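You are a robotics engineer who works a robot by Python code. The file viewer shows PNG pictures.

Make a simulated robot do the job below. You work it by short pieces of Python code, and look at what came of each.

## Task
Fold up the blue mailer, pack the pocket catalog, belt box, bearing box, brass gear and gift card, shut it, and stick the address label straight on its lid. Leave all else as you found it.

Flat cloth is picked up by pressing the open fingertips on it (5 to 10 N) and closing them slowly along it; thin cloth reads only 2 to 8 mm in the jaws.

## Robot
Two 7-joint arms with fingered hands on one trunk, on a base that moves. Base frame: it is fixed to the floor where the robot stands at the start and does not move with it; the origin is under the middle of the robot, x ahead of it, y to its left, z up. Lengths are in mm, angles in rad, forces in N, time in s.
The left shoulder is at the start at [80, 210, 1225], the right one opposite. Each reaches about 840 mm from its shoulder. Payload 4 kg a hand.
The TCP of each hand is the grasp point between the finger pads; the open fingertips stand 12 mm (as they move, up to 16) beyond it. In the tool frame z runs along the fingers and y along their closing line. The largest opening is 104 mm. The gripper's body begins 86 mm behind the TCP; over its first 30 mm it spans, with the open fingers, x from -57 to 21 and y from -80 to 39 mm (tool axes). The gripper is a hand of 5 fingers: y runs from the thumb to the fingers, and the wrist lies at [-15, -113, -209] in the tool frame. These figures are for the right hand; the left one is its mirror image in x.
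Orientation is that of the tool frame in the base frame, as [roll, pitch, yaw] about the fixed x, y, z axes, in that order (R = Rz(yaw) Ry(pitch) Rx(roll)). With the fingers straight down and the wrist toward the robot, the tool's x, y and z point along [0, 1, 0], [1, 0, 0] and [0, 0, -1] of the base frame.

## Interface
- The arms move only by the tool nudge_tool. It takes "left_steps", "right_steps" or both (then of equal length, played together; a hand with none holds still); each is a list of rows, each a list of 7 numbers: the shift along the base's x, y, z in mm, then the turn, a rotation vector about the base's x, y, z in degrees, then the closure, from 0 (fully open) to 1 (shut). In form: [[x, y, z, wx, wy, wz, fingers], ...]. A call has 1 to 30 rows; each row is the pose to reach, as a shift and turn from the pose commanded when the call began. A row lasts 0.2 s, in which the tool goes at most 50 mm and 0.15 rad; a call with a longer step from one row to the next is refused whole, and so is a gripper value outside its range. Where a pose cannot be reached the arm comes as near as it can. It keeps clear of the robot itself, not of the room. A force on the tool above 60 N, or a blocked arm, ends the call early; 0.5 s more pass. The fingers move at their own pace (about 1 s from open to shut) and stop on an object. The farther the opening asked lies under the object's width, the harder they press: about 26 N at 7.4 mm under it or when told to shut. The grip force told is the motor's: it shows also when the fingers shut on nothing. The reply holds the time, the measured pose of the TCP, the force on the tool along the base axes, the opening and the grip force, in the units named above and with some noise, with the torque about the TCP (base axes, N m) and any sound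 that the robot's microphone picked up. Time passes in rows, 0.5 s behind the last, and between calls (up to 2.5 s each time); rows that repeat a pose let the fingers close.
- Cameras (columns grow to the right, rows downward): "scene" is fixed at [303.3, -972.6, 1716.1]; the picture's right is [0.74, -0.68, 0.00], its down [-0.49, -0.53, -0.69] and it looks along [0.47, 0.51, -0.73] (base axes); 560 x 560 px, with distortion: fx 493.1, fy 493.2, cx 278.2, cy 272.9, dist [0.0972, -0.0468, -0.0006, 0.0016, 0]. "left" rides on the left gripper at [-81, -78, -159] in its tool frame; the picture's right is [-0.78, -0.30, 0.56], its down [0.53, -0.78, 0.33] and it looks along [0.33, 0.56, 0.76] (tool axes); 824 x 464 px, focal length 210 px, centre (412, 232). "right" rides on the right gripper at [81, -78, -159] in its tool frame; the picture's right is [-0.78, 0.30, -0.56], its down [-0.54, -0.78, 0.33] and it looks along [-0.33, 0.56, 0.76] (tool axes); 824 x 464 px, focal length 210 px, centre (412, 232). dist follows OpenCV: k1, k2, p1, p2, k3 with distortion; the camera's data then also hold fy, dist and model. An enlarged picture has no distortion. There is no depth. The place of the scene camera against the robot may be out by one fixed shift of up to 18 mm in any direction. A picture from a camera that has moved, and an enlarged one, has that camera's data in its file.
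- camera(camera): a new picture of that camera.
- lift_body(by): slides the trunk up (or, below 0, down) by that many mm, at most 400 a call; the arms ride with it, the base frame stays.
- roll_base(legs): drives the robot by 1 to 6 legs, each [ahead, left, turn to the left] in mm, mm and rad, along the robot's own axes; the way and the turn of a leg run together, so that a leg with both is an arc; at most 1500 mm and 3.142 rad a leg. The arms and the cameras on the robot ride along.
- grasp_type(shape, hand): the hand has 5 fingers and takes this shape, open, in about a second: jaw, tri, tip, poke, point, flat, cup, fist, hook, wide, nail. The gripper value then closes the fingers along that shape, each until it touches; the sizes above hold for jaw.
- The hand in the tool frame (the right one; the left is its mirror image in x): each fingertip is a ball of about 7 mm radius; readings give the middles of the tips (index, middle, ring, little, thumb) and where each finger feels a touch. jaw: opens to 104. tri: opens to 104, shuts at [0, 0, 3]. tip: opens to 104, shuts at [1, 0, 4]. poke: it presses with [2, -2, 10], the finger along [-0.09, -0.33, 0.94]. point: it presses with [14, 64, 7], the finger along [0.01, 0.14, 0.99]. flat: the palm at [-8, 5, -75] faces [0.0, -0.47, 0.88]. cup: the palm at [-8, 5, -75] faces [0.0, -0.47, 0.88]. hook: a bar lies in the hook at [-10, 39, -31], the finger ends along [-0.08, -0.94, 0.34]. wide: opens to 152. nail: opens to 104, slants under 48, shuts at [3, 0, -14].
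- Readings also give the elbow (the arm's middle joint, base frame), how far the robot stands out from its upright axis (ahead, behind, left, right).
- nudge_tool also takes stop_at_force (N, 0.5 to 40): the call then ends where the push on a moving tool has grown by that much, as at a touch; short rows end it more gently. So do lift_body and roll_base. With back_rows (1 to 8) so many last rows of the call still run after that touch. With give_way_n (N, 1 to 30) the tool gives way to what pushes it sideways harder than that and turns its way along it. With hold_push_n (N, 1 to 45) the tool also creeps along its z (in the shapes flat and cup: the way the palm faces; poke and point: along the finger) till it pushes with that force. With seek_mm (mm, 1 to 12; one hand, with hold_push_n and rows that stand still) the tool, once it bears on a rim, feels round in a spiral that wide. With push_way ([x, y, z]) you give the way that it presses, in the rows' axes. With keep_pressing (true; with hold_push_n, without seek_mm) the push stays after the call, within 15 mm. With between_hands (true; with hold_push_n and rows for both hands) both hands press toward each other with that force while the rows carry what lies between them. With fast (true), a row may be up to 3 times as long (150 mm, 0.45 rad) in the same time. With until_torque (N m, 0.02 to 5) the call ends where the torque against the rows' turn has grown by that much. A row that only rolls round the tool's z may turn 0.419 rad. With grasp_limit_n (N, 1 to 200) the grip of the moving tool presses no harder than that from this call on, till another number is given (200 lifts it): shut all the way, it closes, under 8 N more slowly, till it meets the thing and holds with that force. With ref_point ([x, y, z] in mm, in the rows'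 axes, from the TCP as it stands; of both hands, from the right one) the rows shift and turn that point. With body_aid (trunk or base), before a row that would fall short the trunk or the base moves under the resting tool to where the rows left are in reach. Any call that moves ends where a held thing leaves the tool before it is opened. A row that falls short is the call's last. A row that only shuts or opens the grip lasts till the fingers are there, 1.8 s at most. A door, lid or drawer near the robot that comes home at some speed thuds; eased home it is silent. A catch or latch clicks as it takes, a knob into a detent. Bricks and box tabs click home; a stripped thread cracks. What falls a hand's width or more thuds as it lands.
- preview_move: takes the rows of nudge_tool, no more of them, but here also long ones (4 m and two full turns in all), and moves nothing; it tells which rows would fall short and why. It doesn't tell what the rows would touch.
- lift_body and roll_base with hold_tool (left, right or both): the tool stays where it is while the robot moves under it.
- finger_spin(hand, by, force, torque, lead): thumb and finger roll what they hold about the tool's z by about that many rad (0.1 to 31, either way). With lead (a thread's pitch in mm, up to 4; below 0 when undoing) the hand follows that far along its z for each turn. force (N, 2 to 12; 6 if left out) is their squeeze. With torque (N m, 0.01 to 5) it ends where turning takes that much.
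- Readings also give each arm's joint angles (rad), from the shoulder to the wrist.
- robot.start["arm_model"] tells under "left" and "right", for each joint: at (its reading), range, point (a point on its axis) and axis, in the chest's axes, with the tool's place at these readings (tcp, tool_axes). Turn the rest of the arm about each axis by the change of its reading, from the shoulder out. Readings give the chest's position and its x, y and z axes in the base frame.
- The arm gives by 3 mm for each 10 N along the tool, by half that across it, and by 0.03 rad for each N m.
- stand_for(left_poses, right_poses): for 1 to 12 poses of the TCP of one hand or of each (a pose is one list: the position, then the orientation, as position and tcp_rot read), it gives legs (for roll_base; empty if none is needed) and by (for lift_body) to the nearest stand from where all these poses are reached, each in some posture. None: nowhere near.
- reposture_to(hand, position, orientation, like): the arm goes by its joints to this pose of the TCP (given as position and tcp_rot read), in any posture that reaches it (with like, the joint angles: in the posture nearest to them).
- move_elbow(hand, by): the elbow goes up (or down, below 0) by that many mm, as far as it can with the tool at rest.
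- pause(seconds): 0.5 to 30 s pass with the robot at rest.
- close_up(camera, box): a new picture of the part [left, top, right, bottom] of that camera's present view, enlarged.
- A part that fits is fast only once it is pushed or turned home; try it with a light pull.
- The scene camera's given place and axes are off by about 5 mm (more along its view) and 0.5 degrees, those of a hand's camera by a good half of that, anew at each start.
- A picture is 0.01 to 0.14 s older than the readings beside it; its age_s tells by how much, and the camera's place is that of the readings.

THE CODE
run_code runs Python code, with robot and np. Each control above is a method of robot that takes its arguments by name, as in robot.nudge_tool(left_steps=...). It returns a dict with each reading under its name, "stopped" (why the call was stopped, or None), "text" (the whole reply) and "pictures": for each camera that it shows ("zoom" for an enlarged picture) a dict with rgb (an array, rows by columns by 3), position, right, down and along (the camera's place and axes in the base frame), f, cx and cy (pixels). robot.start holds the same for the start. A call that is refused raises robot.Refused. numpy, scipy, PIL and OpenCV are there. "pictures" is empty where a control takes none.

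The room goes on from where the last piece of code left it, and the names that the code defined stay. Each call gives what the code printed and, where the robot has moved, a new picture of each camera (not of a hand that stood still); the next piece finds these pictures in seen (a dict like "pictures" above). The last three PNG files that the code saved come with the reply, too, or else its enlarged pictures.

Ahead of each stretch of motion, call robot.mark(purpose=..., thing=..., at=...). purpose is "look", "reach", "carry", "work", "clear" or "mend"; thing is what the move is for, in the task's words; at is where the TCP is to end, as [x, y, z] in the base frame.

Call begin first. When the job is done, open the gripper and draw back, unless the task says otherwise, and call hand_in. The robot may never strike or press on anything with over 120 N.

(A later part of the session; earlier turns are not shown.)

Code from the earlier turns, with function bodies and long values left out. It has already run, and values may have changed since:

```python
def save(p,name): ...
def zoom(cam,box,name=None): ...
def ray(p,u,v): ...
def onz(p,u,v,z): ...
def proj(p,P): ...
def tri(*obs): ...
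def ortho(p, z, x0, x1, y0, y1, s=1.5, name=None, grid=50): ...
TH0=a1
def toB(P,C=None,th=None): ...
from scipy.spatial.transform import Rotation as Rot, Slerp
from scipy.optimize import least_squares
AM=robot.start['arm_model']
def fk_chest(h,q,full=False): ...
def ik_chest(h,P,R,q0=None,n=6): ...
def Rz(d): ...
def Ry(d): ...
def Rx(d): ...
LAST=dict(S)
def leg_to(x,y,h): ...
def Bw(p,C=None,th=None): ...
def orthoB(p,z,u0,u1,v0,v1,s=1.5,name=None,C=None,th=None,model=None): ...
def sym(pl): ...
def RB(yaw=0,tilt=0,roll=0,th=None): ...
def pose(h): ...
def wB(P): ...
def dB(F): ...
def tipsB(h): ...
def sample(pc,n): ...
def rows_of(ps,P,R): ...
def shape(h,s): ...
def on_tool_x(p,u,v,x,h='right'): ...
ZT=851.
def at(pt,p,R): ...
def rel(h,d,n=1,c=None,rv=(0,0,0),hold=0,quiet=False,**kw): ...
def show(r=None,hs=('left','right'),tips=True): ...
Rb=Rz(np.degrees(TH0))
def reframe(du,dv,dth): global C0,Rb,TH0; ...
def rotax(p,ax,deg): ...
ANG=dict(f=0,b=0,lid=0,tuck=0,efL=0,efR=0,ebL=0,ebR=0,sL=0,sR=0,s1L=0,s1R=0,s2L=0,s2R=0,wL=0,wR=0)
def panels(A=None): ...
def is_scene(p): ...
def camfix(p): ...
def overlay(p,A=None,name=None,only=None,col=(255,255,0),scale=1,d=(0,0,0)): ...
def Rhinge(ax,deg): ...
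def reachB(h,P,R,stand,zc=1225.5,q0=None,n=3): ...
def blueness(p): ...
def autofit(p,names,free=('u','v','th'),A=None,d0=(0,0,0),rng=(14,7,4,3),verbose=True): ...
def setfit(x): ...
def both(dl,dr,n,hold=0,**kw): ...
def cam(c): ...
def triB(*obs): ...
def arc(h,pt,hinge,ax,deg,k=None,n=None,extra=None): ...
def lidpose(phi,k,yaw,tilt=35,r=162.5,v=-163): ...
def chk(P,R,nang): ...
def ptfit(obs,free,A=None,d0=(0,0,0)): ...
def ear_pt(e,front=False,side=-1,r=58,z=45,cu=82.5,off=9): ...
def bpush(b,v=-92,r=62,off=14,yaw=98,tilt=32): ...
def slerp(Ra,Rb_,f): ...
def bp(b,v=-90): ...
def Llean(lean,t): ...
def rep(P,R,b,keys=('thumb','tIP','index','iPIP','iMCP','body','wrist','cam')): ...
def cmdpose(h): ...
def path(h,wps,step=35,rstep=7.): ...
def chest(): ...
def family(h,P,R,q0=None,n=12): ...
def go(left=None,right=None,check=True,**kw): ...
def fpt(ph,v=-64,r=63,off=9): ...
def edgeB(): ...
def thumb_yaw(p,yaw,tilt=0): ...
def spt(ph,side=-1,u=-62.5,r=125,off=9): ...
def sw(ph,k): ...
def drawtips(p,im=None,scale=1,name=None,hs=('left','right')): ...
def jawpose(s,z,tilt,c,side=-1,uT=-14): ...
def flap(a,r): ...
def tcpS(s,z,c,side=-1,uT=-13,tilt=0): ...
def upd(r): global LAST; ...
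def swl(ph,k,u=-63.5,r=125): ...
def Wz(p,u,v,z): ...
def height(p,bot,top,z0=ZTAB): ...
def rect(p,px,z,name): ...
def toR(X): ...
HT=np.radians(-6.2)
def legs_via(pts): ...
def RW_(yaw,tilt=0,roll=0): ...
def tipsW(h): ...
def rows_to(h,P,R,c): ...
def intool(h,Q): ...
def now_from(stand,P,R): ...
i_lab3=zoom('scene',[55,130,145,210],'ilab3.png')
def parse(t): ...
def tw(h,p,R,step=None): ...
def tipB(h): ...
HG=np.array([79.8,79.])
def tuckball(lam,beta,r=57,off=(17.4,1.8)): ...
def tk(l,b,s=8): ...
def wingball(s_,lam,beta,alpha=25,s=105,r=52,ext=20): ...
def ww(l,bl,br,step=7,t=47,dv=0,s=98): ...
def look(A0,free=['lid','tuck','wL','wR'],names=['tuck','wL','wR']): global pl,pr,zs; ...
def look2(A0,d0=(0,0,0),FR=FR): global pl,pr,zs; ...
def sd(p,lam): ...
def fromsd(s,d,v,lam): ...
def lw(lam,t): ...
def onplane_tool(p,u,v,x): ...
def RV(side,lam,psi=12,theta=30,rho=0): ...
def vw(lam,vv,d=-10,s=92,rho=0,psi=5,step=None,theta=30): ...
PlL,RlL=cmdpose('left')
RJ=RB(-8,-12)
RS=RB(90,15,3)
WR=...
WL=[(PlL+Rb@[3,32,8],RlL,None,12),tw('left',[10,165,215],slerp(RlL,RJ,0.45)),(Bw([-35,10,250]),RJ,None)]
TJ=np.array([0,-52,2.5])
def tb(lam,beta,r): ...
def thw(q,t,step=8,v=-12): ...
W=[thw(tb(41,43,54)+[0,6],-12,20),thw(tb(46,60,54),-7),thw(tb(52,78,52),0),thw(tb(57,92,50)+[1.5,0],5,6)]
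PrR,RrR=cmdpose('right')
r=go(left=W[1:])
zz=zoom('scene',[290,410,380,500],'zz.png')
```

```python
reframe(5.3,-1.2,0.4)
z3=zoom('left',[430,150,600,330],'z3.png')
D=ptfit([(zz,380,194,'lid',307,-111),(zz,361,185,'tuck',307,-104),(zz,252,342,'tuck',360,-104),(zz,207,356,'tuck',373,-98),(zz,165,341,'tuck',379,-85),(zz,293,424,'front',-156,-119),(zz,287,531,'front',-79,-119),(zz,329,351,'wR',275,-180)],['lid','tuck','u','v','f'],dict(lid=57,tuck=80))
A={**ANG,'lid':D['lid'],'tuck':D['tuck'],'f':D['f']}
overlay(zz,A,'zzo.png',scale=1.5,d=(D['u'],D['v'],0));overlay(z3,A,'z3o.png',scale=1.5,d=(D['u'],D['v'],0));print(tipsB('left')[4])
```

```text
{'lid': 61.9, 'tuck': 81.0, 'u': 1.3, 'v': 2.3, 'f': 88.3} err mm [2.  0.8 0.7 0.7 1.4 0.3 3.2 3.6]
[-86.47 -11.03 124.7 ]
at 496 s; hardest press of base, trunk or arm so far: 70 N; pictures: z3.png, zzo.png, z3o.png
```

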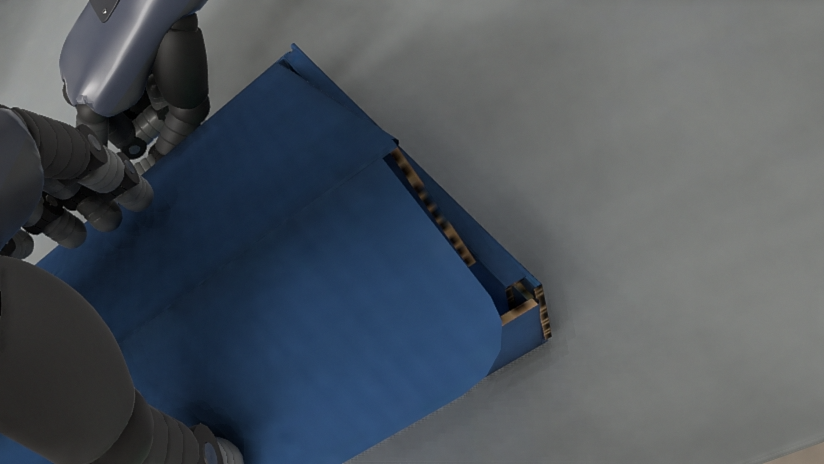

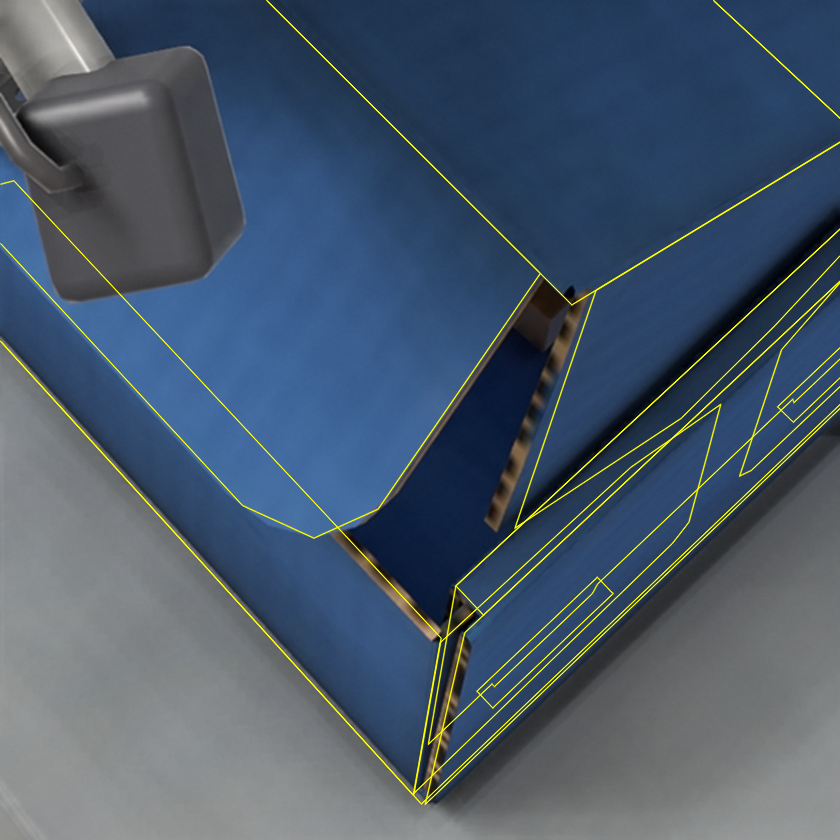

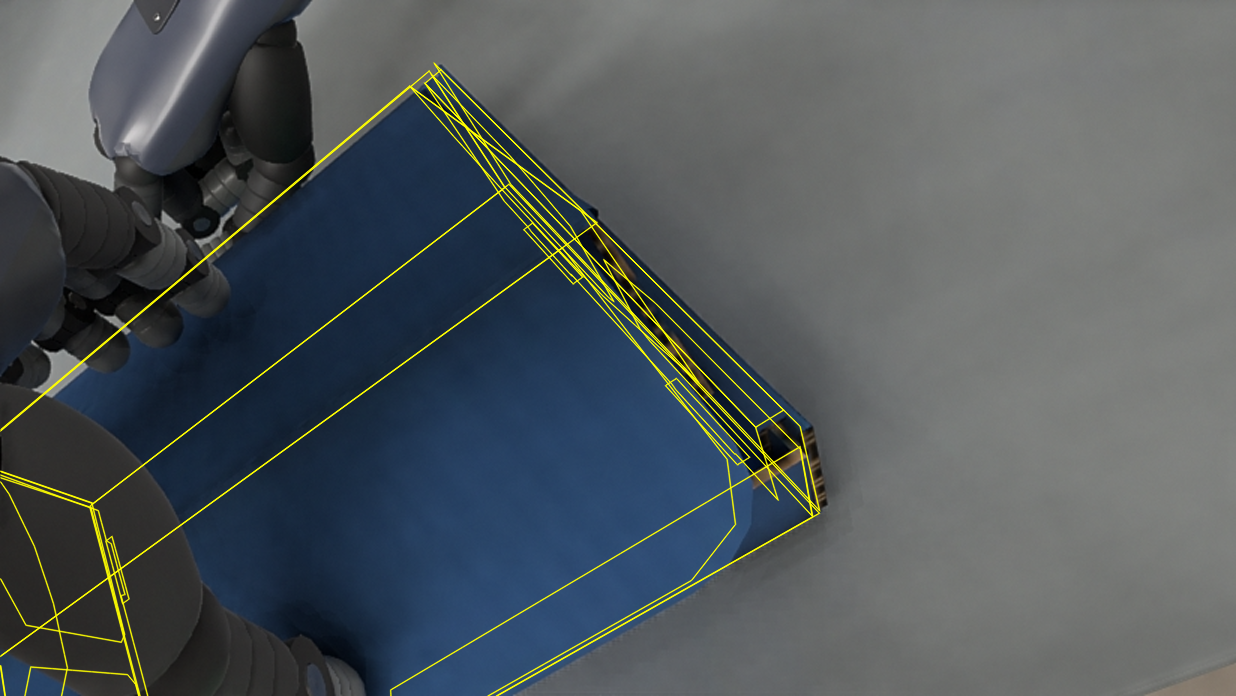

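```python
for n,a,b in[('lid corner',(380,194),(398,141)),('tuck root',(361,185),(384,158)),('tuck 379,-85',(165,341),(488,376)),('tuck 373,-98',(207,356),(501,346)),('front top',(293,424),(537,301)),('wing tip',(329,351),(472,264))]:
    X,e=tri((camfix(zz),*a),(z3,*b));print(n,wB(X).round(1),e)
print(wB(onz(z3,283,60,ZT+80)),wB(onz(z3,293,44,ZT+80)))
```

```text
lid corner [ -52.5 -108.8  157.3] [0.5, 0.5]
tuck root [ -53.6 -103.8  156.1] [0.3, 0.3]
tuck 379,-85 [-100.9  -89.9  115. ] [0.9, 0.9]
tuck 373,-98 [-94.7 -97.8 110.2] [0.3, 0.3]
front top [ -81.3 -116.7   80.4] [0.7, 0.7]
wing tip [ -61.3 -110.    81.3] [0.6, 0.6]
[  73.46 -111.21   80.  ] [  77.68 -119.87   80.  ]
at 496 s; hardest press of base, trunk or arm so far: 70 N; pictures: none, as the robot has not moved
```

```python
r=go(left=[thw((-77,118),7,4,v=-11),thw((-72.5,112),9,4,v=-11)]);show(None,['right'],False)
zz=zoom('scene',[290,410,380,500],'zz.png');z3=zoom('left',[430,150,600,330],'z3.png')
```

```text
t 497.1 stopped:  {'left_touch': [None, None, None, None, [-0.1, -44.9, 7.1]], 'right_touch': [None, None, None, None, [24.5, 8.9, -26.9]], 'hardest press of base, trunk or arm so far': '70 N', 'stops so far': 1}
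left B [-22.2 -14.3 123.5] F [-3.4  0.1  1.9] gap 87.8 grip 0.0 q [0.152, 1.665, -1.916, 1.829, 0.747, -1.344, 1.855] elb [-116.  291.  418.]
   tips [[28.4, -24.0, 128.1], [29.7, -7.9, 127.4], [31.2, 7.9, 131.4], [29.0, 24.4, 145.9], [-70.6, -10.1, 112.9]]
right B [ 99.2 -29.7  37. ] F [ 2.7 -1.2  0. ] gap 0.0 grip 0.0 q [0.25, 1.283, -1.688, 0.51, -0.651, 1.223, 1.518] elb [-152. -280.  298.]
at 497 s; hardest press of base, trunk or arm so far: 70 N; pictures: scene, left, zz.png, z3.png
```

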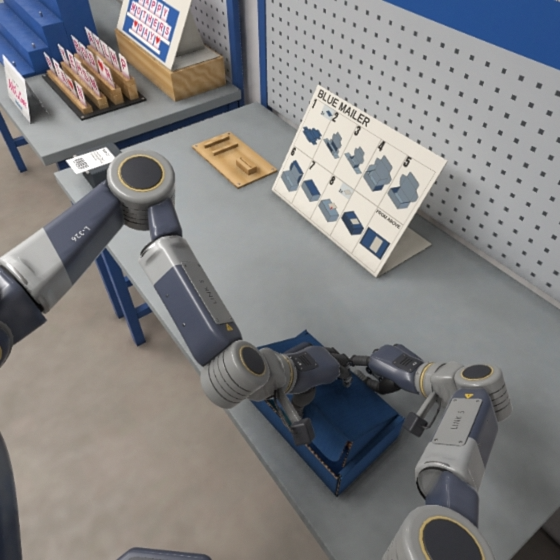

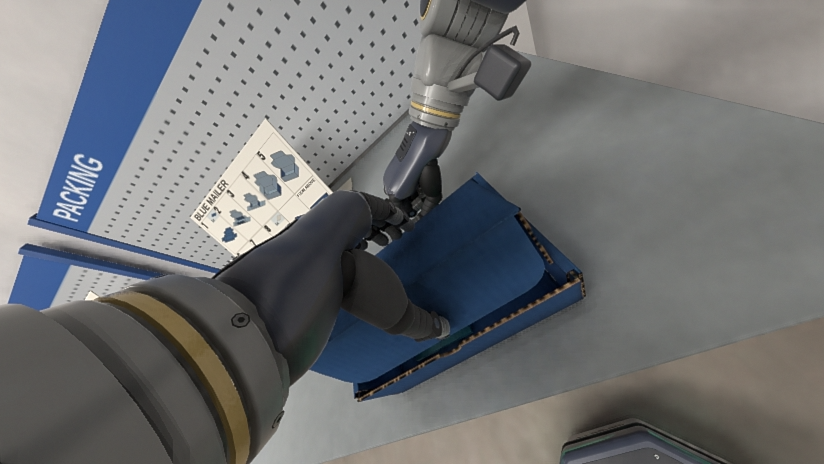

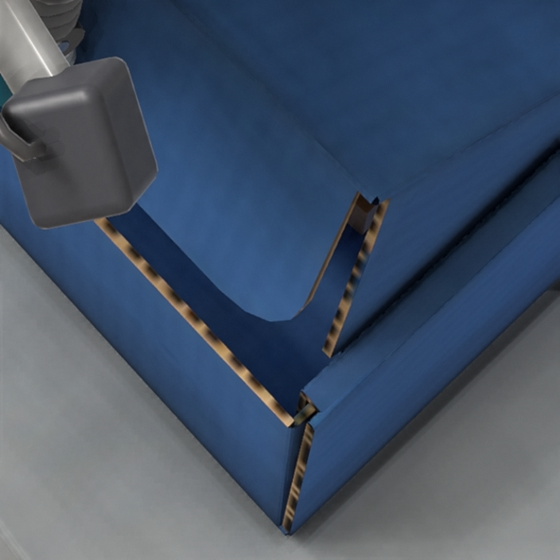

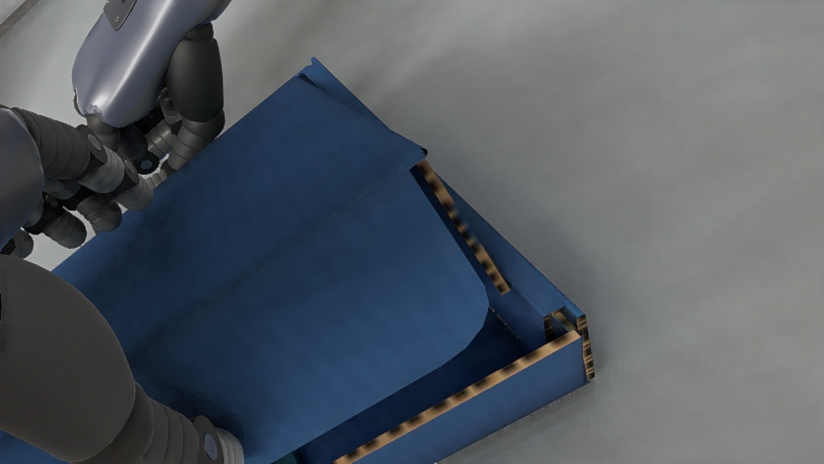

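```python
robot.mark(purpose='work',thing='lid',at=[float(x) for x in thw((-98,72),10)[0]])
r=go(left=[thw((-72.5,102),10,5,v=-11),thw((-76,92),12,5,v=-11)])
zz=zoom('scene',[290,410,380,500],'zz.png');z3=zoom('left',[430,150,600,330],'z3.png')
```

```text
t 498.4 stopped:  {'left_touch': [None, None, None, None, [-0.1, -46.0, 5.5]], 'right_touch': [None, None, None, None, [23.9, 8.9, -27.2]], 'hardest press of base, trunk or arm so far': '70 N', 'stops so far': 1}
left B [-26.2 -14.9 105.4] F [-2.3  0.6  1.1] gap 86.1 grip 0.0 q [0.127, 1.613, -1.974, 1.841, 0.632, -1.372, 1.929] elb [-113.  283.  403.]
   tips [[24.1, -24.8, 112.6], [25.5, -8.8, 111.9], [26.8, 7.1, 116.0], [24.0, 23.6, 130.4], [-75.1, -10.3, 92.1]]
at 498 s; hardest press of base, trunk or arm so far: 70 N; pictures: scene, left, zz.png, z3.png
```

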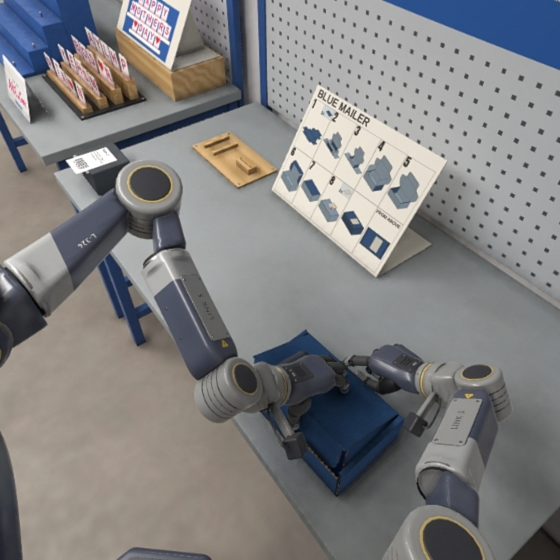

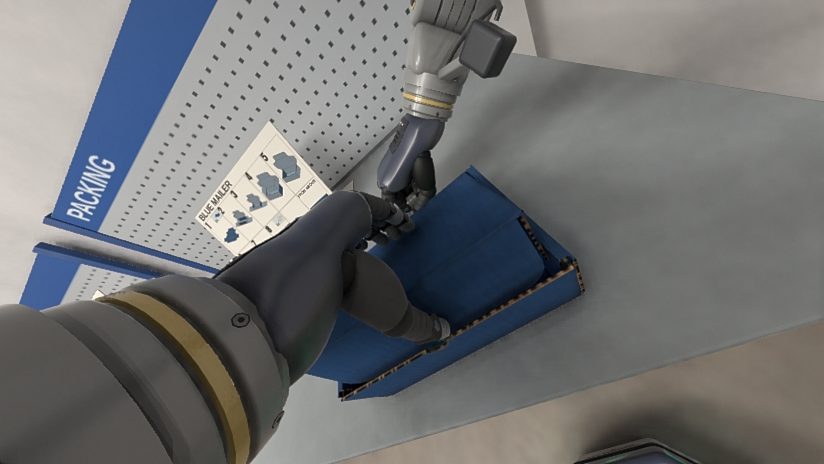

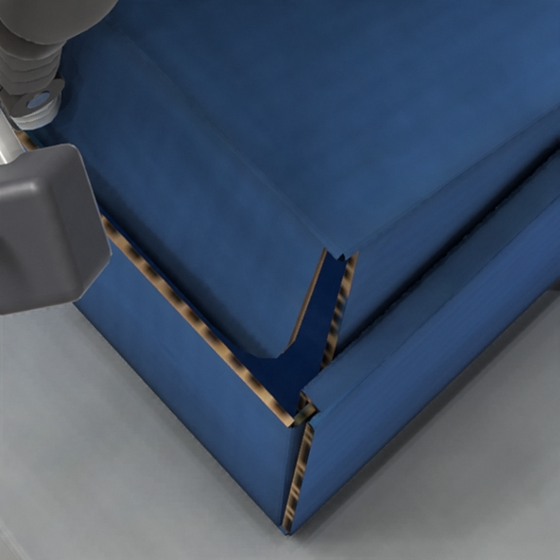

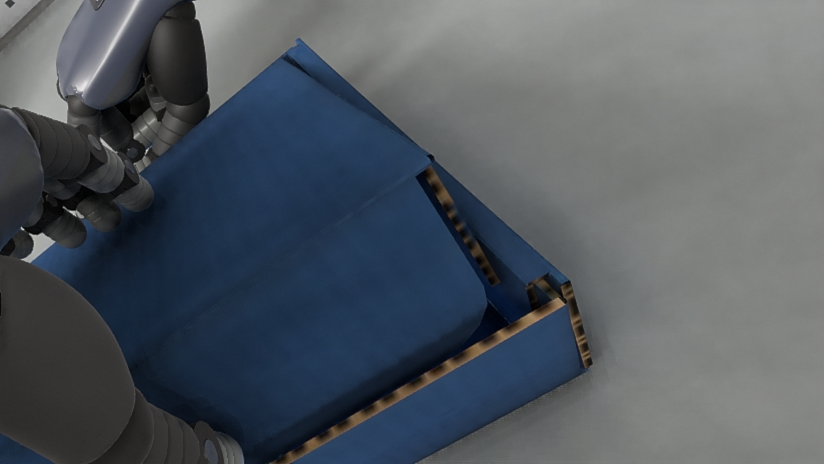

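```python
r=go(left=[thw((-95,92),12,7,v=-11),thw((-99,80),11,6,v=-11),thw((-99,70),10,5,v=-11)],hold=2)
zz=zoom('scene',[290,410,380,500],'zz.png');z3=zoom('left',[430,150,600,330],'z3.png')
```

```text
t 500.5 stopped:  {'left_mean force': [1.2, 0.62, 4.04], 'left_touch': [[-6.8, 48.1, 9.8], [9.3, 53.6, 12.4], None, None, None], 'right_mean force': [-0.11, -0.28, -0.04], 'hardest press of base, trunk or arm so far': '70 N', 'stops so far': 1}
left B [-47.2 -16.3  84.4] F [1.3 0.2 3.7] gap 87.1 grip 0.1 q [0.089, 1.573, -2.016, 1.864, 0.597, -1.421, 2.007] elb [-110.  270.  390.]
   tips [[1.6, -27.2, 90.2], [4.4, -9.5, 91.1], [5.7, 6.3, 94.7], [2.8, 22.7, 109.1], [-97.2, -11.9, 71.3]]
at 501 s; hardest press of base, trunk or arm so far: 70 N; pictures: scene, left, zz.png, z3.png
```

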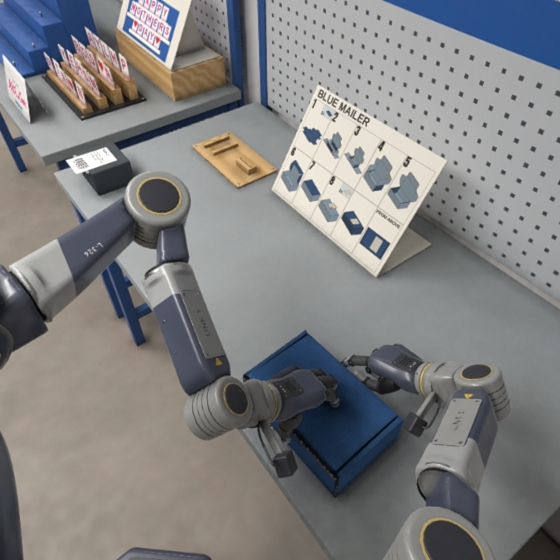

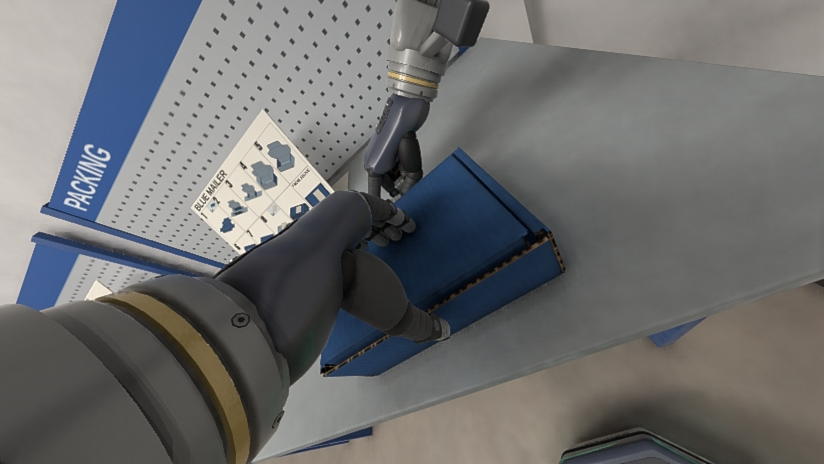

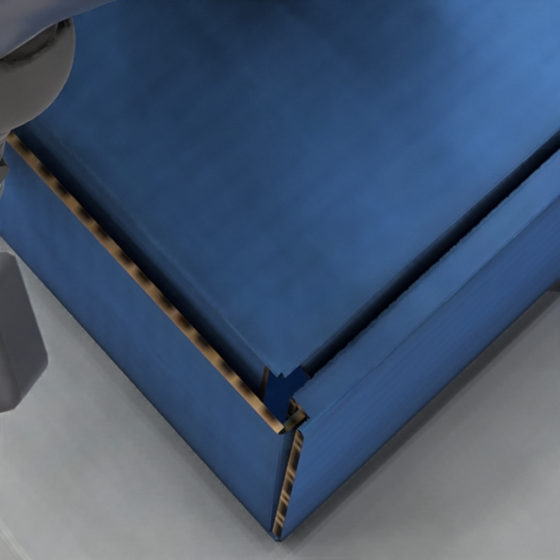

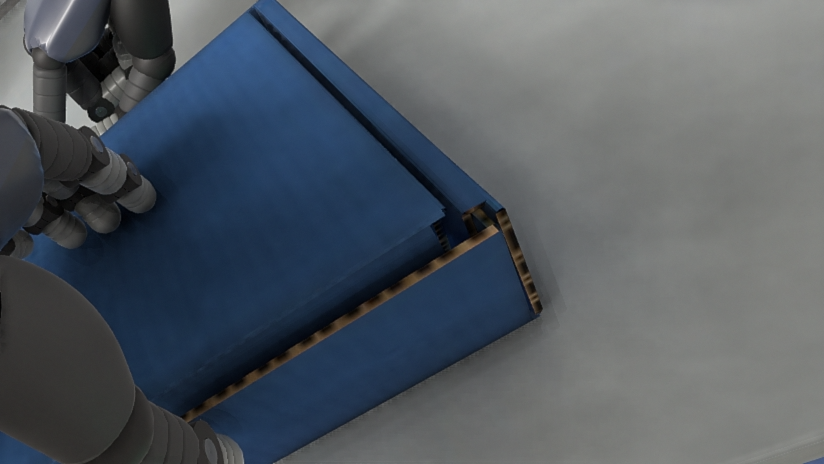

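```python
r=rel('left',[0,0,-12],n=6,stop_at_force=8)
r=upd(robot.pause(seconds=3));show(r,['left'])
zz=zoom('scene',[290,410,380,500],'zz.png');z3=zoom('left',[430,130,600,310],'z3.png')
```

```text
t 502.3 stopped: stopped in row 6 (left hand): the force on the tool changed by as much as was asked; the commanded pose now li {'left_touch': [None, [9.4, 50.7, 13.5], None, None, None], 'hardest press of base, trunk or arm so far': '70 N', 'stops so far': 1}
left B [-48.2 -15.2  80.4] F [1.5 0.9 3.1] gap 87.4 grip 0.0 q [0.086, 1.553, -2.023, 1.857, 0.578, -1.429, 2.009] elb [-112.  271.  382.]
   tips [[1.1, -25.0, 86.6], [3.0, -9.8, 85.5], [4.5, 7.5, 91.0], [1.6, 23.9, 105.4], [-98.2, -10.7, 67.2]]
t 505.3 stopped:  {'left_mean force': [-0.95, 1.04, 4.28], 'left_touch': [None, [10.1, 52.4, 11.5], None, None, None], 'right_mean force': [0.03, -0.14, -0.12], 'hardest press of base, trunk or arm so far': '70 N', 'stops so far': 1}
left B [-49.3 -16.   79.3] F [-1.7  0.6  5.3] gap 88.0 grip 0.0 q [0.096, 1.555, -2.018, 1.861, 0.583, -1.414, 2.0] elb [-113.  273.  384.]
   tips [[0.1, -26.1, 85.1], [2.0, -9.1, 84.7], [3.7, 6.4, 89.2], [0.9, 22.9, 103.6], [-99.4, -11.4, 66.5]]
at 505 s; hardest press of base, trunk or arm so far: 70 N; pictures: scene, left, zz.png, z3.png
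```

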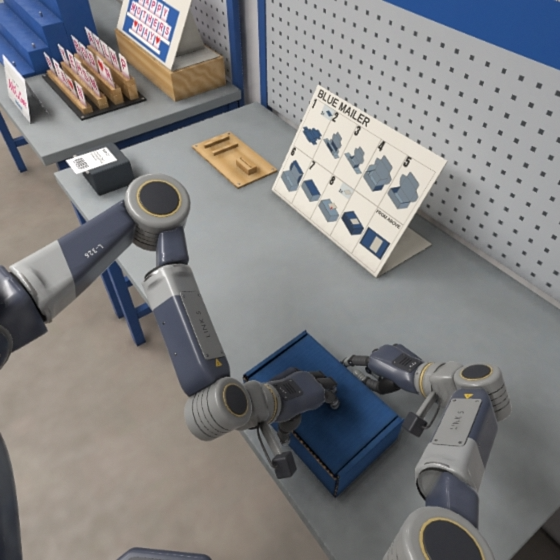

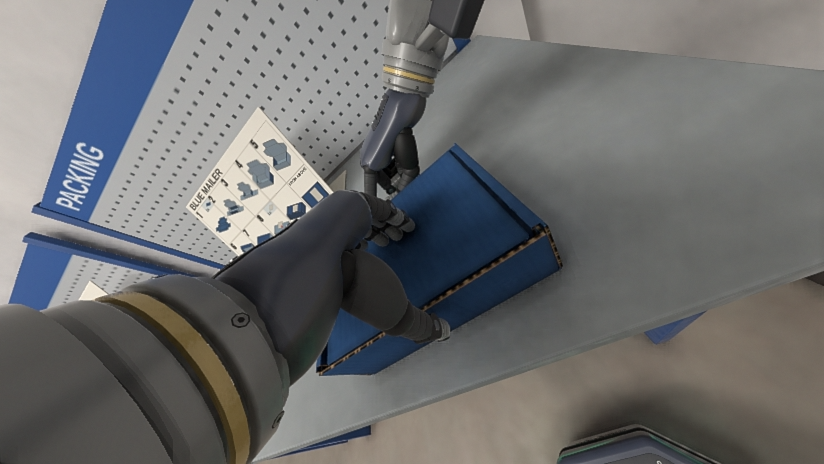

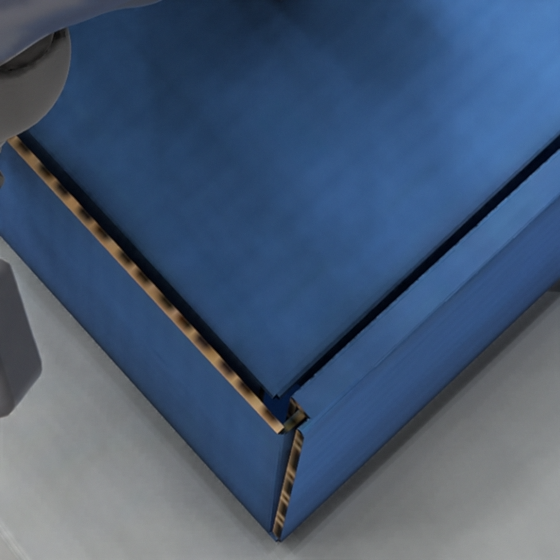

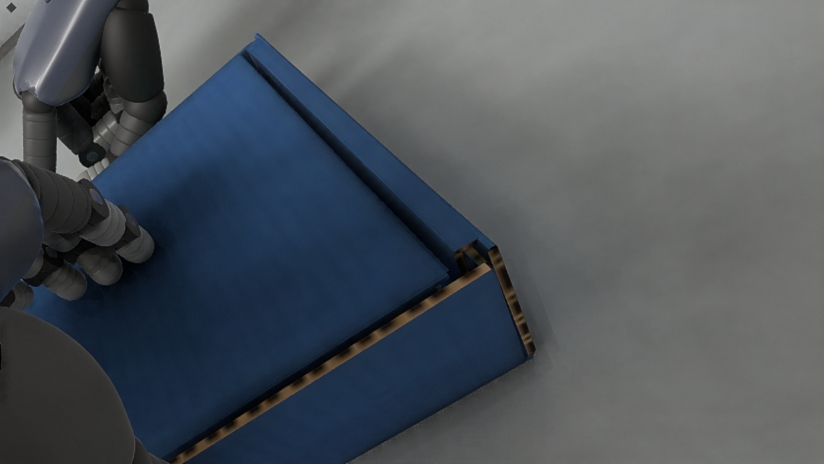

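```python
i_lab4=zoom('scene',[60,140,130,195],'ilab4.png')
for z in (915,922,930):
    Q=np.array([onz(camfix(i_lab3),*q,z) for q in [(319,138),(384,216),(131,307),(70,218)]]);print(z,Q.round(1).tolist(),np.linalg.norm(Q-np.roll(Q,1,0),axis=1).round(1))
print('top far right over base',onz(camfix(i_lab3),495,355,850.3),[onz(camfix(i_lab3),463,225,z).round(1) for z in(915,922,930)])
print('bar',[onz(camfix(i_lab3),*q,922).round(1) for q in[(116,193),(197,302),(214,296)]])
print(edgeB.__doc__, HT)
```

```text
915 [[783.8, 296.6, 915.0], [773.4, 220.4, 915.0], [657.3, 233.6, 915.0], [669.2, 314.4, 915.0]] [116.   77.  116.9  81.7]
922 [[779.6, 285.6, 922.0], [769.3, 210.0, 922.0], [654.2, 223.1, 922.0], [665.9, 303.2, 922.0]] [115.   76.3 115.9  80.9]
930 [[774.7, 273.0, 930.0], [764.5, 198.2, 930.0], [650.6, 211.2, 930.0], [662.2, 290.5, 930.0]] [113.8  75.5 114.7  80.1]
top far right over base [791.81 182.3  850.3 ] [array([795.8, 190.2, 915. ]), array([791.4, 180.1, 922. ]), array([786.4, 168.6, 930. ])]
bar [array([690.2, 307.5, 922. ]), array([676.8, 207.2, 922. ]), array([684.3, 206.3, 922. ])]
None -0.10821041362364843
at 505 s; hardest press of base, trunk or arm so far: 70 N; pictures: ilab4.png
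```

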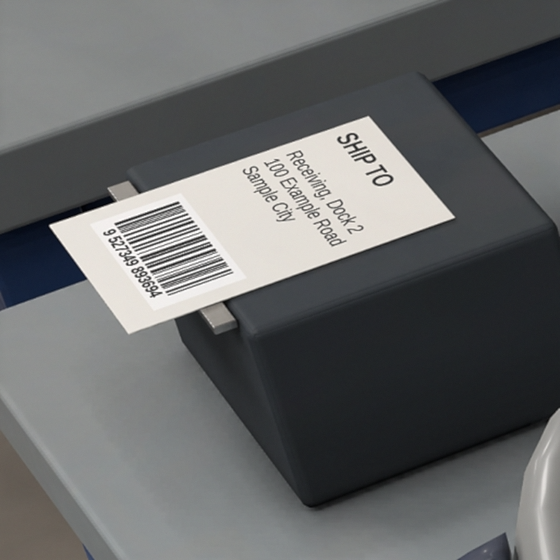

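```python
robot.mark(purpose='clear',thing='lid',at=[float(x) for x in Bw([-70,20,160])])
PlL,RlL=cmdpose('left')
r=go(left=[(PlL+Rb@[0,0,14],RlL,None,5),(PlL+Rb@[-12,10,70],RB(-8,25),0.3,25)],hold=2)
zz=zoom('scene',[290,410,380,500],'zz.png');zs=zoom('scene',[235,310,415,505],'zs.png')
```

```text
t 507.3 stopped:  {'left_mean force': [-0.27, 0.38, 0.27], 'right_mean force': [0.13, 0.32, -0.06], 'hardest press of base, trunk or arm so far': '70 N', 'stops so far': 1}
left B [-62.2  -4.2 148.1] F [-0.3 -0.2 -0.4] gap 74.8 grip 0.0 q [0.089, 1.662, -2.026, 2.086, 0.429, -1.632, 2.112] elb [-110.  272.  416.]
   tips [[-22.2, -16.1, 161.7], [-19.7, 1.2, 163.0], [-18.7, 17.8, 166.6], [-21.1, 32.8, 180.1], [-100.2, 0.2, 127.1]]
at 507 s; hardest press of base, trunk or arm so far: 70 N; pictures: scene, left, zz.png, zs.png
```

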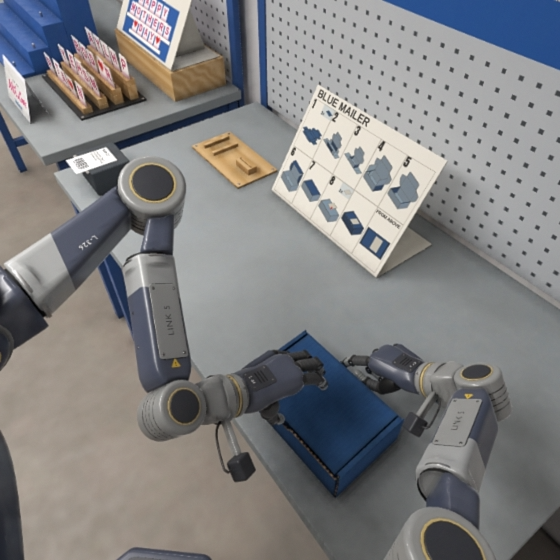

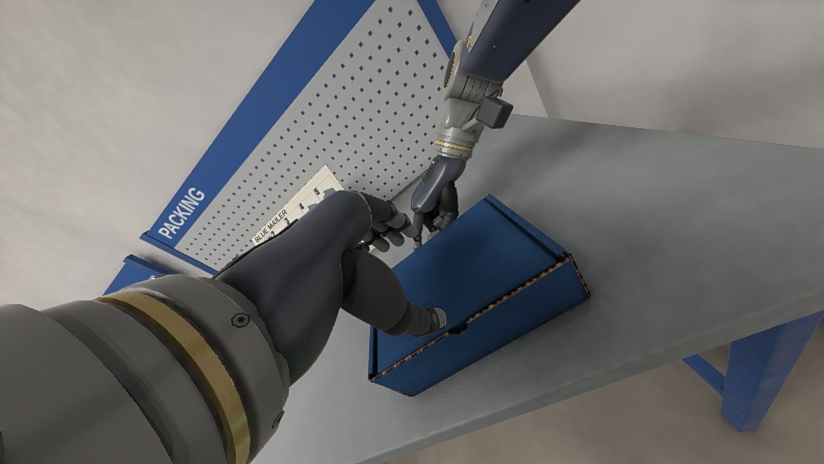

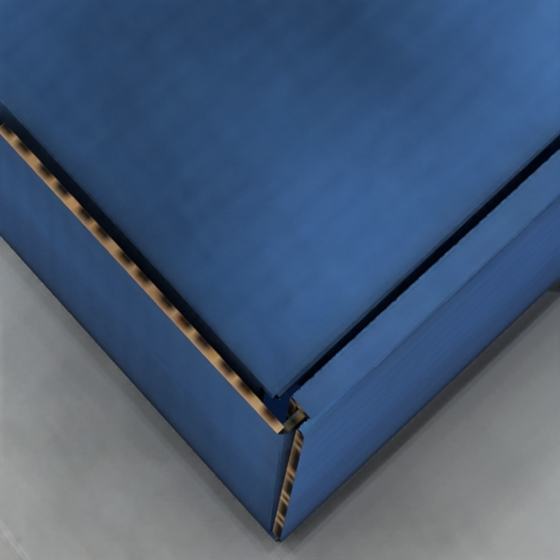

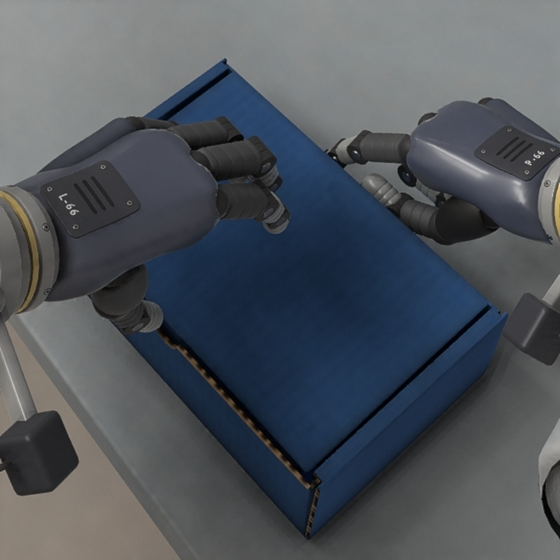

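```python
x=autofit(zs,['lid','front','sL','sR','back'],['u','v','th'],{**ANG,'lid':92,'tuck':88},d0=(-3,0,0),rng=(10,7,4,3))
LAB=np.array([669,255,921.]);RLb=RW_(-6.2,88)
for zc in (1235,1135,1050):
    for bx,by in((110,20),(160,20),(160,100)):
        stb=wB(np.array([bx,by,0]))[:2]
        for q0 in ([0.5,0.2,-0.5,1.6,0,0.8,0],[0.5,0.2,-0.5,1.6,2.5,-0.8,-2.5]):
            print(zc,bx,by,reachB('left',LAB,RLb,stb,zc,q0,n=1))
    print('place',reachB('left',Bw([-50,-19,112]),RB(0,72),(-540,-100),zc,[0.5,0.2,-0.5,1.6,0,0.8,0],n=1),reachB('right',*tw('right',[45,-19,90],RB(60,20))[:2],(-540,-100),zc,LAST['right_joint angles'],n=1))
print(LAST['robot x, y, heading'],wB(np.array([*LAST['robot x, y, heading'][:2],0])))
```

```text
{'u': np.float64(-1.68), 'v': np.float64(-0.74), 'th': np.float64(-0.4)} n 109 rms 0.63 bias -2.33
1235 110 20 (np.float64(0.0), array([ 0.46,  0.06, -0.2 ,  1.04, -0.29,  1.13,  0.33]), array([-495.,  907.,   83.]))
1235 110 20 (np.float64(0.0), array([-0.51,  0.08,  0.88,  1.04,  2.7 , -1.16, -2.74]), array([-488.,  886.,   84.]))
1235 160 20 (np.float64(0.0), array([ 0.45, -0.1 , -0.1 ,  1.18, -0.38,  1.17,  0.4 ]), array([-486.,  886.,   88.]))
1235 160 20 (np.float64(0.0), array([ 1.35, -0.16, -0.8 ,  1.18,  2.53, -1.23, -2.62]), array([-468.,  849.,   90.]))
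1235 160 100 (np.float64(0.0), array([ 0.39, -0.14, -0.34,  1.2 , -0.15,  1.11,  0.1 ]), array([-501.,  970.,   89.]))
1235 160 100 (np.float64(0.0), array([ 1.51, -0.38, -0.93,  1.2 ,  2.37, -1.26, -2.71]), array([-466.,  866.,  109.]))
place (np.float64(0.0), array([ 0.13, -0.27, -0.51,  1.64,  0.53,  0.63, -0.69]), array([-561.,  108.,  100.])) (np.float64(0.0), array([ 0.47,  1.44, -2.  ,  1.32, -0.79,  0.2 ,  2.25]), array([-207., -462.,  353.]))
1135 110 20 (np.float64(0.0), array([ 0.19, -0.03,  0.08,  1.46, -0.39,  0.81,  0.48]), array([-517.,  898.,  -15.]))
1135 110 20 (np.float64(0.0), array([ 1.08, -0.04, -0.78,  1.46,  2.69, -0.83, -2.63]), array([-515.,  889.,  -15.]))
1135 160 20 (np.float64(0.0), array([ 0.35, -0.19, -0.02,  1.59, -0.44,  0.86,  0.54]), array([-511.,  881.,   -7.]))
1135 160 20 (np.float64(0.0), array([ 1.29, -0.28, -0.72,  1.59,  2.34, -0.99, -2.38]), array([-479.,  817.,   -0.]))
1135 160 100 (np.float64(0.0), array([ 0.33, -0.23, -0.28,  1.61, -0.2 ,  0.79,  0.16]), array([-527.,  964.,   -4.]))
1135 160 100 (np.float64(0.0), array([ 1.4 , -0.5 , -0.87,  1.61,  2.22, -1.03, -2.51]), array([-485.,  835.,   28.]))
place (np.float64(0.0), array([ 0.29, -0.28, -0.7 ,  1.95,  0.91,  0.39, -1.18]), array([-559.,   96.,   -1.])) (np.float64(0.0), array([ 0.5 ,  1.7 , -1.95,  1.44, -0.81,  0.27,  2.5 ]), array([-213., -468.,  332.]))
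1050 110 20 (np.float64(0.0), array([ 0.06, -0.  ,  0.21,  1.72, -0.55,  0.56,  0.69]), array([-511.,  899., -101.]))
1050 110 20 (np.float64(0.0), array([ 0.67, -0.  , -0.4 ,  1.72,  2.58, -0.56, -2.45]), array([-511.,  898., -101.]))
1050 160 20 (np.float64(0.0), array([ 0.44, -0.17, -0.1 ,  1.87, -0.63,  0.62,  0.77]), array([-506.,  878.,  -93.]))
1050 160 20 (np.float64(0.0), array([ 1.21, -0.25, -0.73,  1.87,  2.23, -0.74, -2.18]), array([-484.,  829.,  -88.]))
1050 160 100 (np.float64(0.0), array([ 0.07, -0.21, -0.09,  1.89, -0.12,  0.5 ,  0.12]), array([-524.,  983.,  -91.]))
1050 160 100 (np.float64(0.0), array([ 1.33, -0.49, -0.95,  1.89,  2.12, -0.77, -2.34]), array([-495.,  842.,  -60.]))
place (np.float64(0.0), array([ 1.05, -0.53, -1.31,  2.15, -0.51, -0.05, -0.04]), array([-557.,  -15.,  -57.])) (np.float64(0.0), array([ 0.55,  1.83, -1.78,  1.46, -0.91,  0.44,  2.69]), array([-227., -476.,  281.]))
[159.9, -644.0, -0.059] [-495.06   31.96 -851.  ]
at 507 s; hardest press of base, trunk or arm so far: 70 N; pictures: none, as the robot has not moved
```

```python
reframe(-2,-0.7,-0.3);ANG.update(lid=92,tuck=88,wL=89,wR=89)
ST3=(150,20,-0.108);s4=Bw([-545,-130,0]);ST4=(s4[0],s4[1],TH0);print(ST4)
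Pt,Rt=now_from(ST3,LAB+[-105,11,28],RLb);print(wB(Pt))
WL=[(Bw([-95,140,160]),RB(-8,52),0.45),(Pt,Rt,0.55)]
Pg,Rg=now_from(ST3,LAB,RLb);Pp,Rp=now_from(ST4,Bw([-50,-19,112]),RB(0,72))
WR=[tw('right',[102,25,110],RS,20),tw('right',[60,-60,150],RB(80,10)),tw('right',[0,-180,160],RB(70,5))]
go(left=WL+[(Pg,Rg,None),(Pg+[-80,0,60],Rg,None),(Pp,Rp,None)],right=WR+[now_from(ST4,*tw('right',[45,-19,90],RB(75,10))[:2])+(None,)],preview=True)
```

```text
(np.float64(101.88568139343573), np.float64(-801.9283915893327), np.float64(-0.0392386713659824))
[-102.51  311.61   98.  ]
preview n=21: left hand would fall short: row 5, 6, 7, 8, 9, 10, 11, 12, 13, 14, 15, 16, 17, 18, 19, 20 (row 5: joint 3 at its end (1 is at the shoulder); short by 33.0 mm and 0.122 rad; another posture of the arm reaches the last pose; with body_aid the robot looks for a place from which the rows are in reach)
at 507 s; hardest press of base, trunk or arm so far: 70 N; pictures: scene
```

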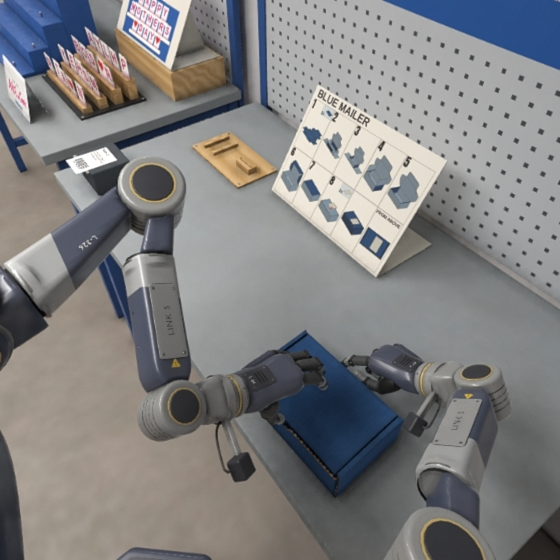

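```python
stb=wB(np.array([*LAST['robot x, y, heading'][:2],0]))[:2];Cp,Cr=chest()
Pt2=Pt+[0,0,55]
e,q1,el=reachB('left',Pt2,Rt,stb,Cp[2],[0.3,0.1,-0.2,1.4,-0.3,0.9,0.3],n=1);print(e,q1,el)
q0=np.array(LAST['left_joint angles'])
for t in np.linspace(0,1,11):
    q=q0+(q1-q0)*t;p,Rr,js=fk_chest('left',q,True);P=Cp+Cr@p;R=Cr@Rr
    print(round(t,1),wB(P).round(0),'thumb',wB(P+R@[0,-45,3]).round(0),'fing',wB(P+R@[20,45,3]).round(0),'cam',wB(P+R@[-81,-78,-159]).round(0),'elb',wB(Cp+Cr@js[3]).round(0))
```

```text
0.0 [ 0.33 -0.5   0.19  1.72 -0.42  1.08  0.6 ] [-566.  185.  126.]
0.0 [-64.  -3. 150.] thumb [-103.    2.  128.] fing [-20.  12. 166.] cam [-211.  -65.  261.] elb [-113.  272.  416.]
0.1 [-114. -104.  156.] thumb [-155.  -93.  140.] fing [-66. -99. 161.] cam [-244.  -96.  301.] elb [-114.  281.  348.]
0.2 [-140. -175.  211.] thumb [-179. -161.  194.] fing [ -91. -179.  213.] cam [-252. -100.  353.] elb [-130.  287.  280.]
0.3 [-128. -201.  289.] thumb [-166. -190.  267.] fing [ -79. -208.  294.] cam [-235.  -78.  396.] elb [-162.  289.  218.]
0.4 [ -83. -178.  357.] thumb [-118. -176.  329.] fing [ -35. -181.  368.] cam [-204.  -37.  414.] elb [-206.  286.  165.]
0.5 [ -24. -114.  392.] thumb [ -54. -123.  360.] fing [  22. -106.  409.] cam [-172.   13.  403.] elb [-260.  279.  123.]
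0.6 [ 26. -22. 386.] thumb [  4. -41. 352.] fing [ 66.  -2. 408.] cam [-148.   63.  364.] elb [-321.  266.   95.]
0.7 [ 49.  79. 344.] thumb [ 37.  55. 308.] fing [ 78. 109. 370.] cam [-139.  109.  303.] elb [-385.  249.   81.]
0.8 [ 34. 172. 280.] thumb [ 32. 151. 241.] fing [ 52. 206. 312.] cam [-152.  151.  229.] elb [-448.  229.   82.]
0.9 [-15. 246. 211.] thumb [-14. 234. 167.] fing [ -7. 276. 249.] cam [-191.  189.  150.] elb [-508.  206.   98.]
1.0 [-94. 295. 148.] thumb [-93. 295. 103.] fing [-88. 315. 193.] cam [-260.  222.   78.] elb [-561.  182.  127.]
at 507 s; hardest press of base, trunk or arm so far: 70 N; pictures: none, as the robot has not moved
```

```python
def fam(h,P,R,q0,q3s):
    Cp,Cr=chest();lo,hi=np.array(AM[h]['range']).T;Pc=Cr.T@(P-Cp);Rc=Cr.T@R;out=[];q=np.array(q0,float)
    for q3 in q3s:
        def f(y):
            qq=np.r_[y[:2],q3,y[2:]];p,r=fk_chest(h,qq);return np.r_[p-Pc,300*Rot.from_matrix(r@Rc.T).as_rotvec()]
        idx=[0,1,3,4,5,6];sol=least_squares(f,np.clip(q[idx],lo[idx]+.03,hi[idx]-.03),bounds=(lo[idx]+.01,hi[idx]-.01),max_nfev=80)
        if np.linalg.norm(sol.fun)<2: q=np.r_[sol.x[:2],q3,sol.x[2:]];out.append(q)
    return out
def swing(h,q0,q1):
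    Cp,Cr=chest();Ps=np.array([wB(Cp+Cr@fk_chest(h,q0+(q1-q0)*t)[0]) for t in np.linspace(0,1,21)])
    d=(Ps[-1]-Ps[0]);d/=np.linalg.norm(d)+1e-9;dev=np.linalg.norm(np.cross(Ps-Ps[0],d),axis=1).max()
    return round(dev),Ps.min(0).round(0),Ps.max(0).round(0)
for nm,(P_,R_) in dict(travel=(Pt2,Rt),fwd=(Pt2+Rb@[80,0,0],Rt),grasp=(Pg,Rg)).items():
    print(nm)
    for q in fam('left',P_,R_,q1,np.arange(0.2,-2.5,-0.3)): print(q.round(2),swing('left',q0,q))
```

```text
travel
[ 0.41 -0.5   0.2   1.73 -0.46  1.11  0.65] (262, array([-134., -195.,  146.]), array([ 52., 312., 400.]))
[ 1.03 -0.48 -0.1   1.73 -0.8   1.28  0.91] (269, array([-103., -149.,  144.]), array([ 59., 314., 388.]))
[ 1.73 -0.58 -0.4   1.73 -1.14  1.58  1.11] (253, array([-103., -101.,  141.]), array([ 60., 336., 363.]))
fwd
[ 0.25 -0.27  0.2   1.61 -0.4   0.95  0.55] (272, array([-125., -203.,  149.]), array([ 86., 312., 400.]))
[ 0.67 -0.27 -0.1   1.6  -0.58  1.    0.67] (256, array([ -98., -169.,  146.]), array([ 90., 312., 370.]))
[ 1.11 -0.3  -0.4   1.6  -0.76  1.08  0.78] (230, array([ -80., -130.,  142.]), array([ 91., 312., 333.]))
[ 1.66 -0.42 -0.7   1.6  -1.04  1.25  0.94] (195, array([-68., -88., 137.]), array([ 87., 314., 293.]))
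[ 1.53  1.   -2.5   1.6   1.29  1.48 -0.51] (171, array([-141.,   -3.,   -0.]), array([ -9., 312., 153.]))
grasp
[ 0.22 -0.12  0.2   1.21 -0.36  1.17  0.42] (265, array([ -96., -208.,   70.]), array([139., 310., 369.]))
[ 0.59 -0.12 -0.1   1.21 -0.44  1.18  0.46] (252, array([ -79., -174.,   70.]), array([143., 310., 326.]))
[ 0.96 -0.13 -0.4   1.21 -0.52  1.2   0.5 ] (229, array([ -69., -135.,   70.]), array([143., 310., 277.]))
[ 1.36 -0.16 -0.7   1.21 -0.64  1.24  0.56] (201, array([-64., -93.,  70.]), array([137., 310., 224.]))
[ 1.83  0.49 -2.2   1.21  0.6   1.23 -0.12] (151, array([-64.,  -3., -22.]), array([ 28., 310., 150.]))
[ 1.28  0.85 -2.5   1.21  1.39  1.64 -0.39] (178, array([-119.,   -3.,  -24.]), array([ 25., 310., 150.]))
at 507 s; hardest press of base, trunk or arm so far: 70 N; pictures: none, as the robot has not moved
```

```python
for bx,by,yw in((40,0,-6.2),(40,-40,-20),(80,-40,-20),(0,0,-6.2)):
    ST3=(bx,by,-0.108);RLb=RW_(yw,88)
    Pt,Rt=now_from(ST3,LAB+[-90,10,75],RLb);Pg,Rg=now_from(ST3,LAB,RLb)
    s4=Bw([-600,-170,0]);ST4=(s4[0],s4[1],TH0);Pp,Rp=now_from(ST4,Bw([-50,-19,112]),RB(yw+6.2,72))
    print(bx,by,yw,wB(Pt).round(0),wB(Pg).round(0),wB(Pp).round(0))
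    WL=[(Bw([-10,200,170]),RB(-15,25),0.45),(Pt+Rb@[0,-30,15],Rz(-8)@slerp(RB(-15,25),Rt,0.5),0.5),(Pt,Rt,0.55)]
    go(left=WL,preview=True)
    go(left=WL+[(Pg,Rg,None),(Pg+[-80,0,60],Rg,None),(Pp,Rp,None)],preview=True)
```

```text
40 0 -6.2 [ 20. 342. 145.] [111. 340.  70.] [ 60. 170. 112.]
preview n=16: every row is in reach
preview n=27: every row is in reach
40 -40 -20 [ 17. 381. 145.] [107. 379.  70.] [ 60. 170. 112.]
preview n=16: every row is in reach
preview n=28: every row is in reach
80 -40 -20 [-23. 378. 145.] [ 67. 376.  70.] [ 60. 170. 112.]
preview n=16: every row is in reach
preview n=28: left hand would fall short: row 10, 11, 12, 13, 14, 15, 16, 17, 18, 19, 20, 21, 22 (row 10: joint 3, 7 at its end (1 is at the shoulder); short by 6.0 mm and 0.017 rad; another posture of the arm reaches the last pose; with body_aid the robot looks for a place from which the rows are in reach)
0 0 -6.2 [ 60. 345. 145.] [151. 343.  70.] [ 60. 170. 112.]
preview n=16: every row is in reach
preview n=27: every row is in reach
at 507 s; hardest press of base, trunk or arm so far: 70 N; pictures: scene
```

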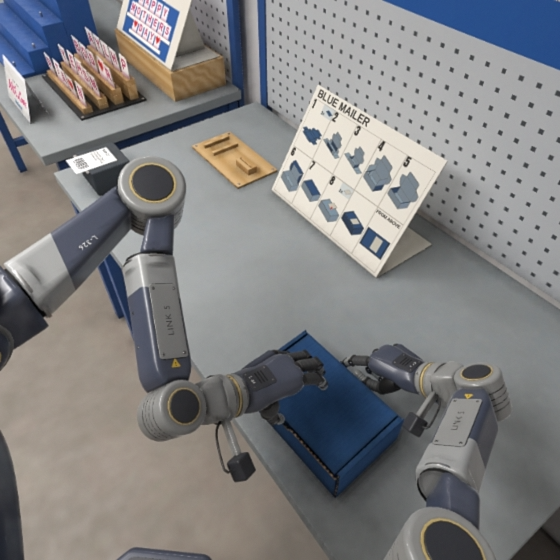

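```python
ST3=(20,0,-0.108);RLb=RW_(-6.2,88)
Pt,Rt=now_from(ST3,LAB+[-90,10,75],RLb);Pg,Rg=now_from(ST3,LAB,RLb)
s4=Bw([-600,-10,0]);ST4=(s4[0],s4[1],TH0-0.25);Pp,Rp=now_from(ST4,Bw([-50,-19,112]),RB(0,72))
WL=[(Bw([-10,200,170]),RB(-15,25),0.45),(Pt+Rb@[0,-30,15],Rz(-8)@slerp(RB(-15,25),Rt,0.5),0.5),(Pt,Rt,0.55)]
WR=[tw('right',[102,25,110],RS,20),tw('right',[70,-40,150],RB(85,10)),tw('right',[10,-130,170],RB(75,8))]
r1=go(left=WL+[(Pg,Rg,None),(Pg+[-80,0,60],Rg,None),(Pp,Rp,None)],preview=True)
r2=go(right=WR+[now_from(ST4,*tw('right',[45,-19,90],RB(55,15))[:2])+(None,)],preview=True)
if 'every row' in r1['text'] and 'every row' in r2['text']:
    robot.mark(purpose='reach',thing='address label',at=[float(x) for x in LAB])
    r=go(left=WL,right=WR)
    zs=zoom('scene',[235,310,415,505],'zs.png')
```

```text
preview n=28: every row is in reach
preview n=19: every row is in reach
t 512.5 stopped:  {'hardest press of base, trunk or arm so far': '70 N', 'stops so far': 1}
left B [ 41.8 341.9 145.5] F [0.7 0.3 1. ] gap 46.5 grip 0.0 q [1.752, 0.595, -2.007, 1.396, 0.668, 1.004, -0.101] elb [-454.  400.  138.]
   tips [[47.2, 336.7, 176.4], [46.8, 352.8, 175.9], [43.1, 369.7, 176.6], [32.1, 385.0, 178.7], [44.2, 341.9, 113.6]]
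right B [   6.8 -193.   159.1] F [-0.5  1.2 -0.7] gap 0.0 grip 0.1 q [1.028, 1.641, -1.759, 1.419, -0.724, 1.019, 1.901] elb [-285. -456.  406.]
   tips [[8.9, -129.7, 166.7], [12.5, -209.9, 214.9], [26.1, -217.3, 219.4], [37.2, -221.5, 223.7], [-3.1, -162.5, 190.7]]
at 513 s; hardest press of base, trunk or arm so far: 70 N; pictures: scene, right, left, zs.png
```

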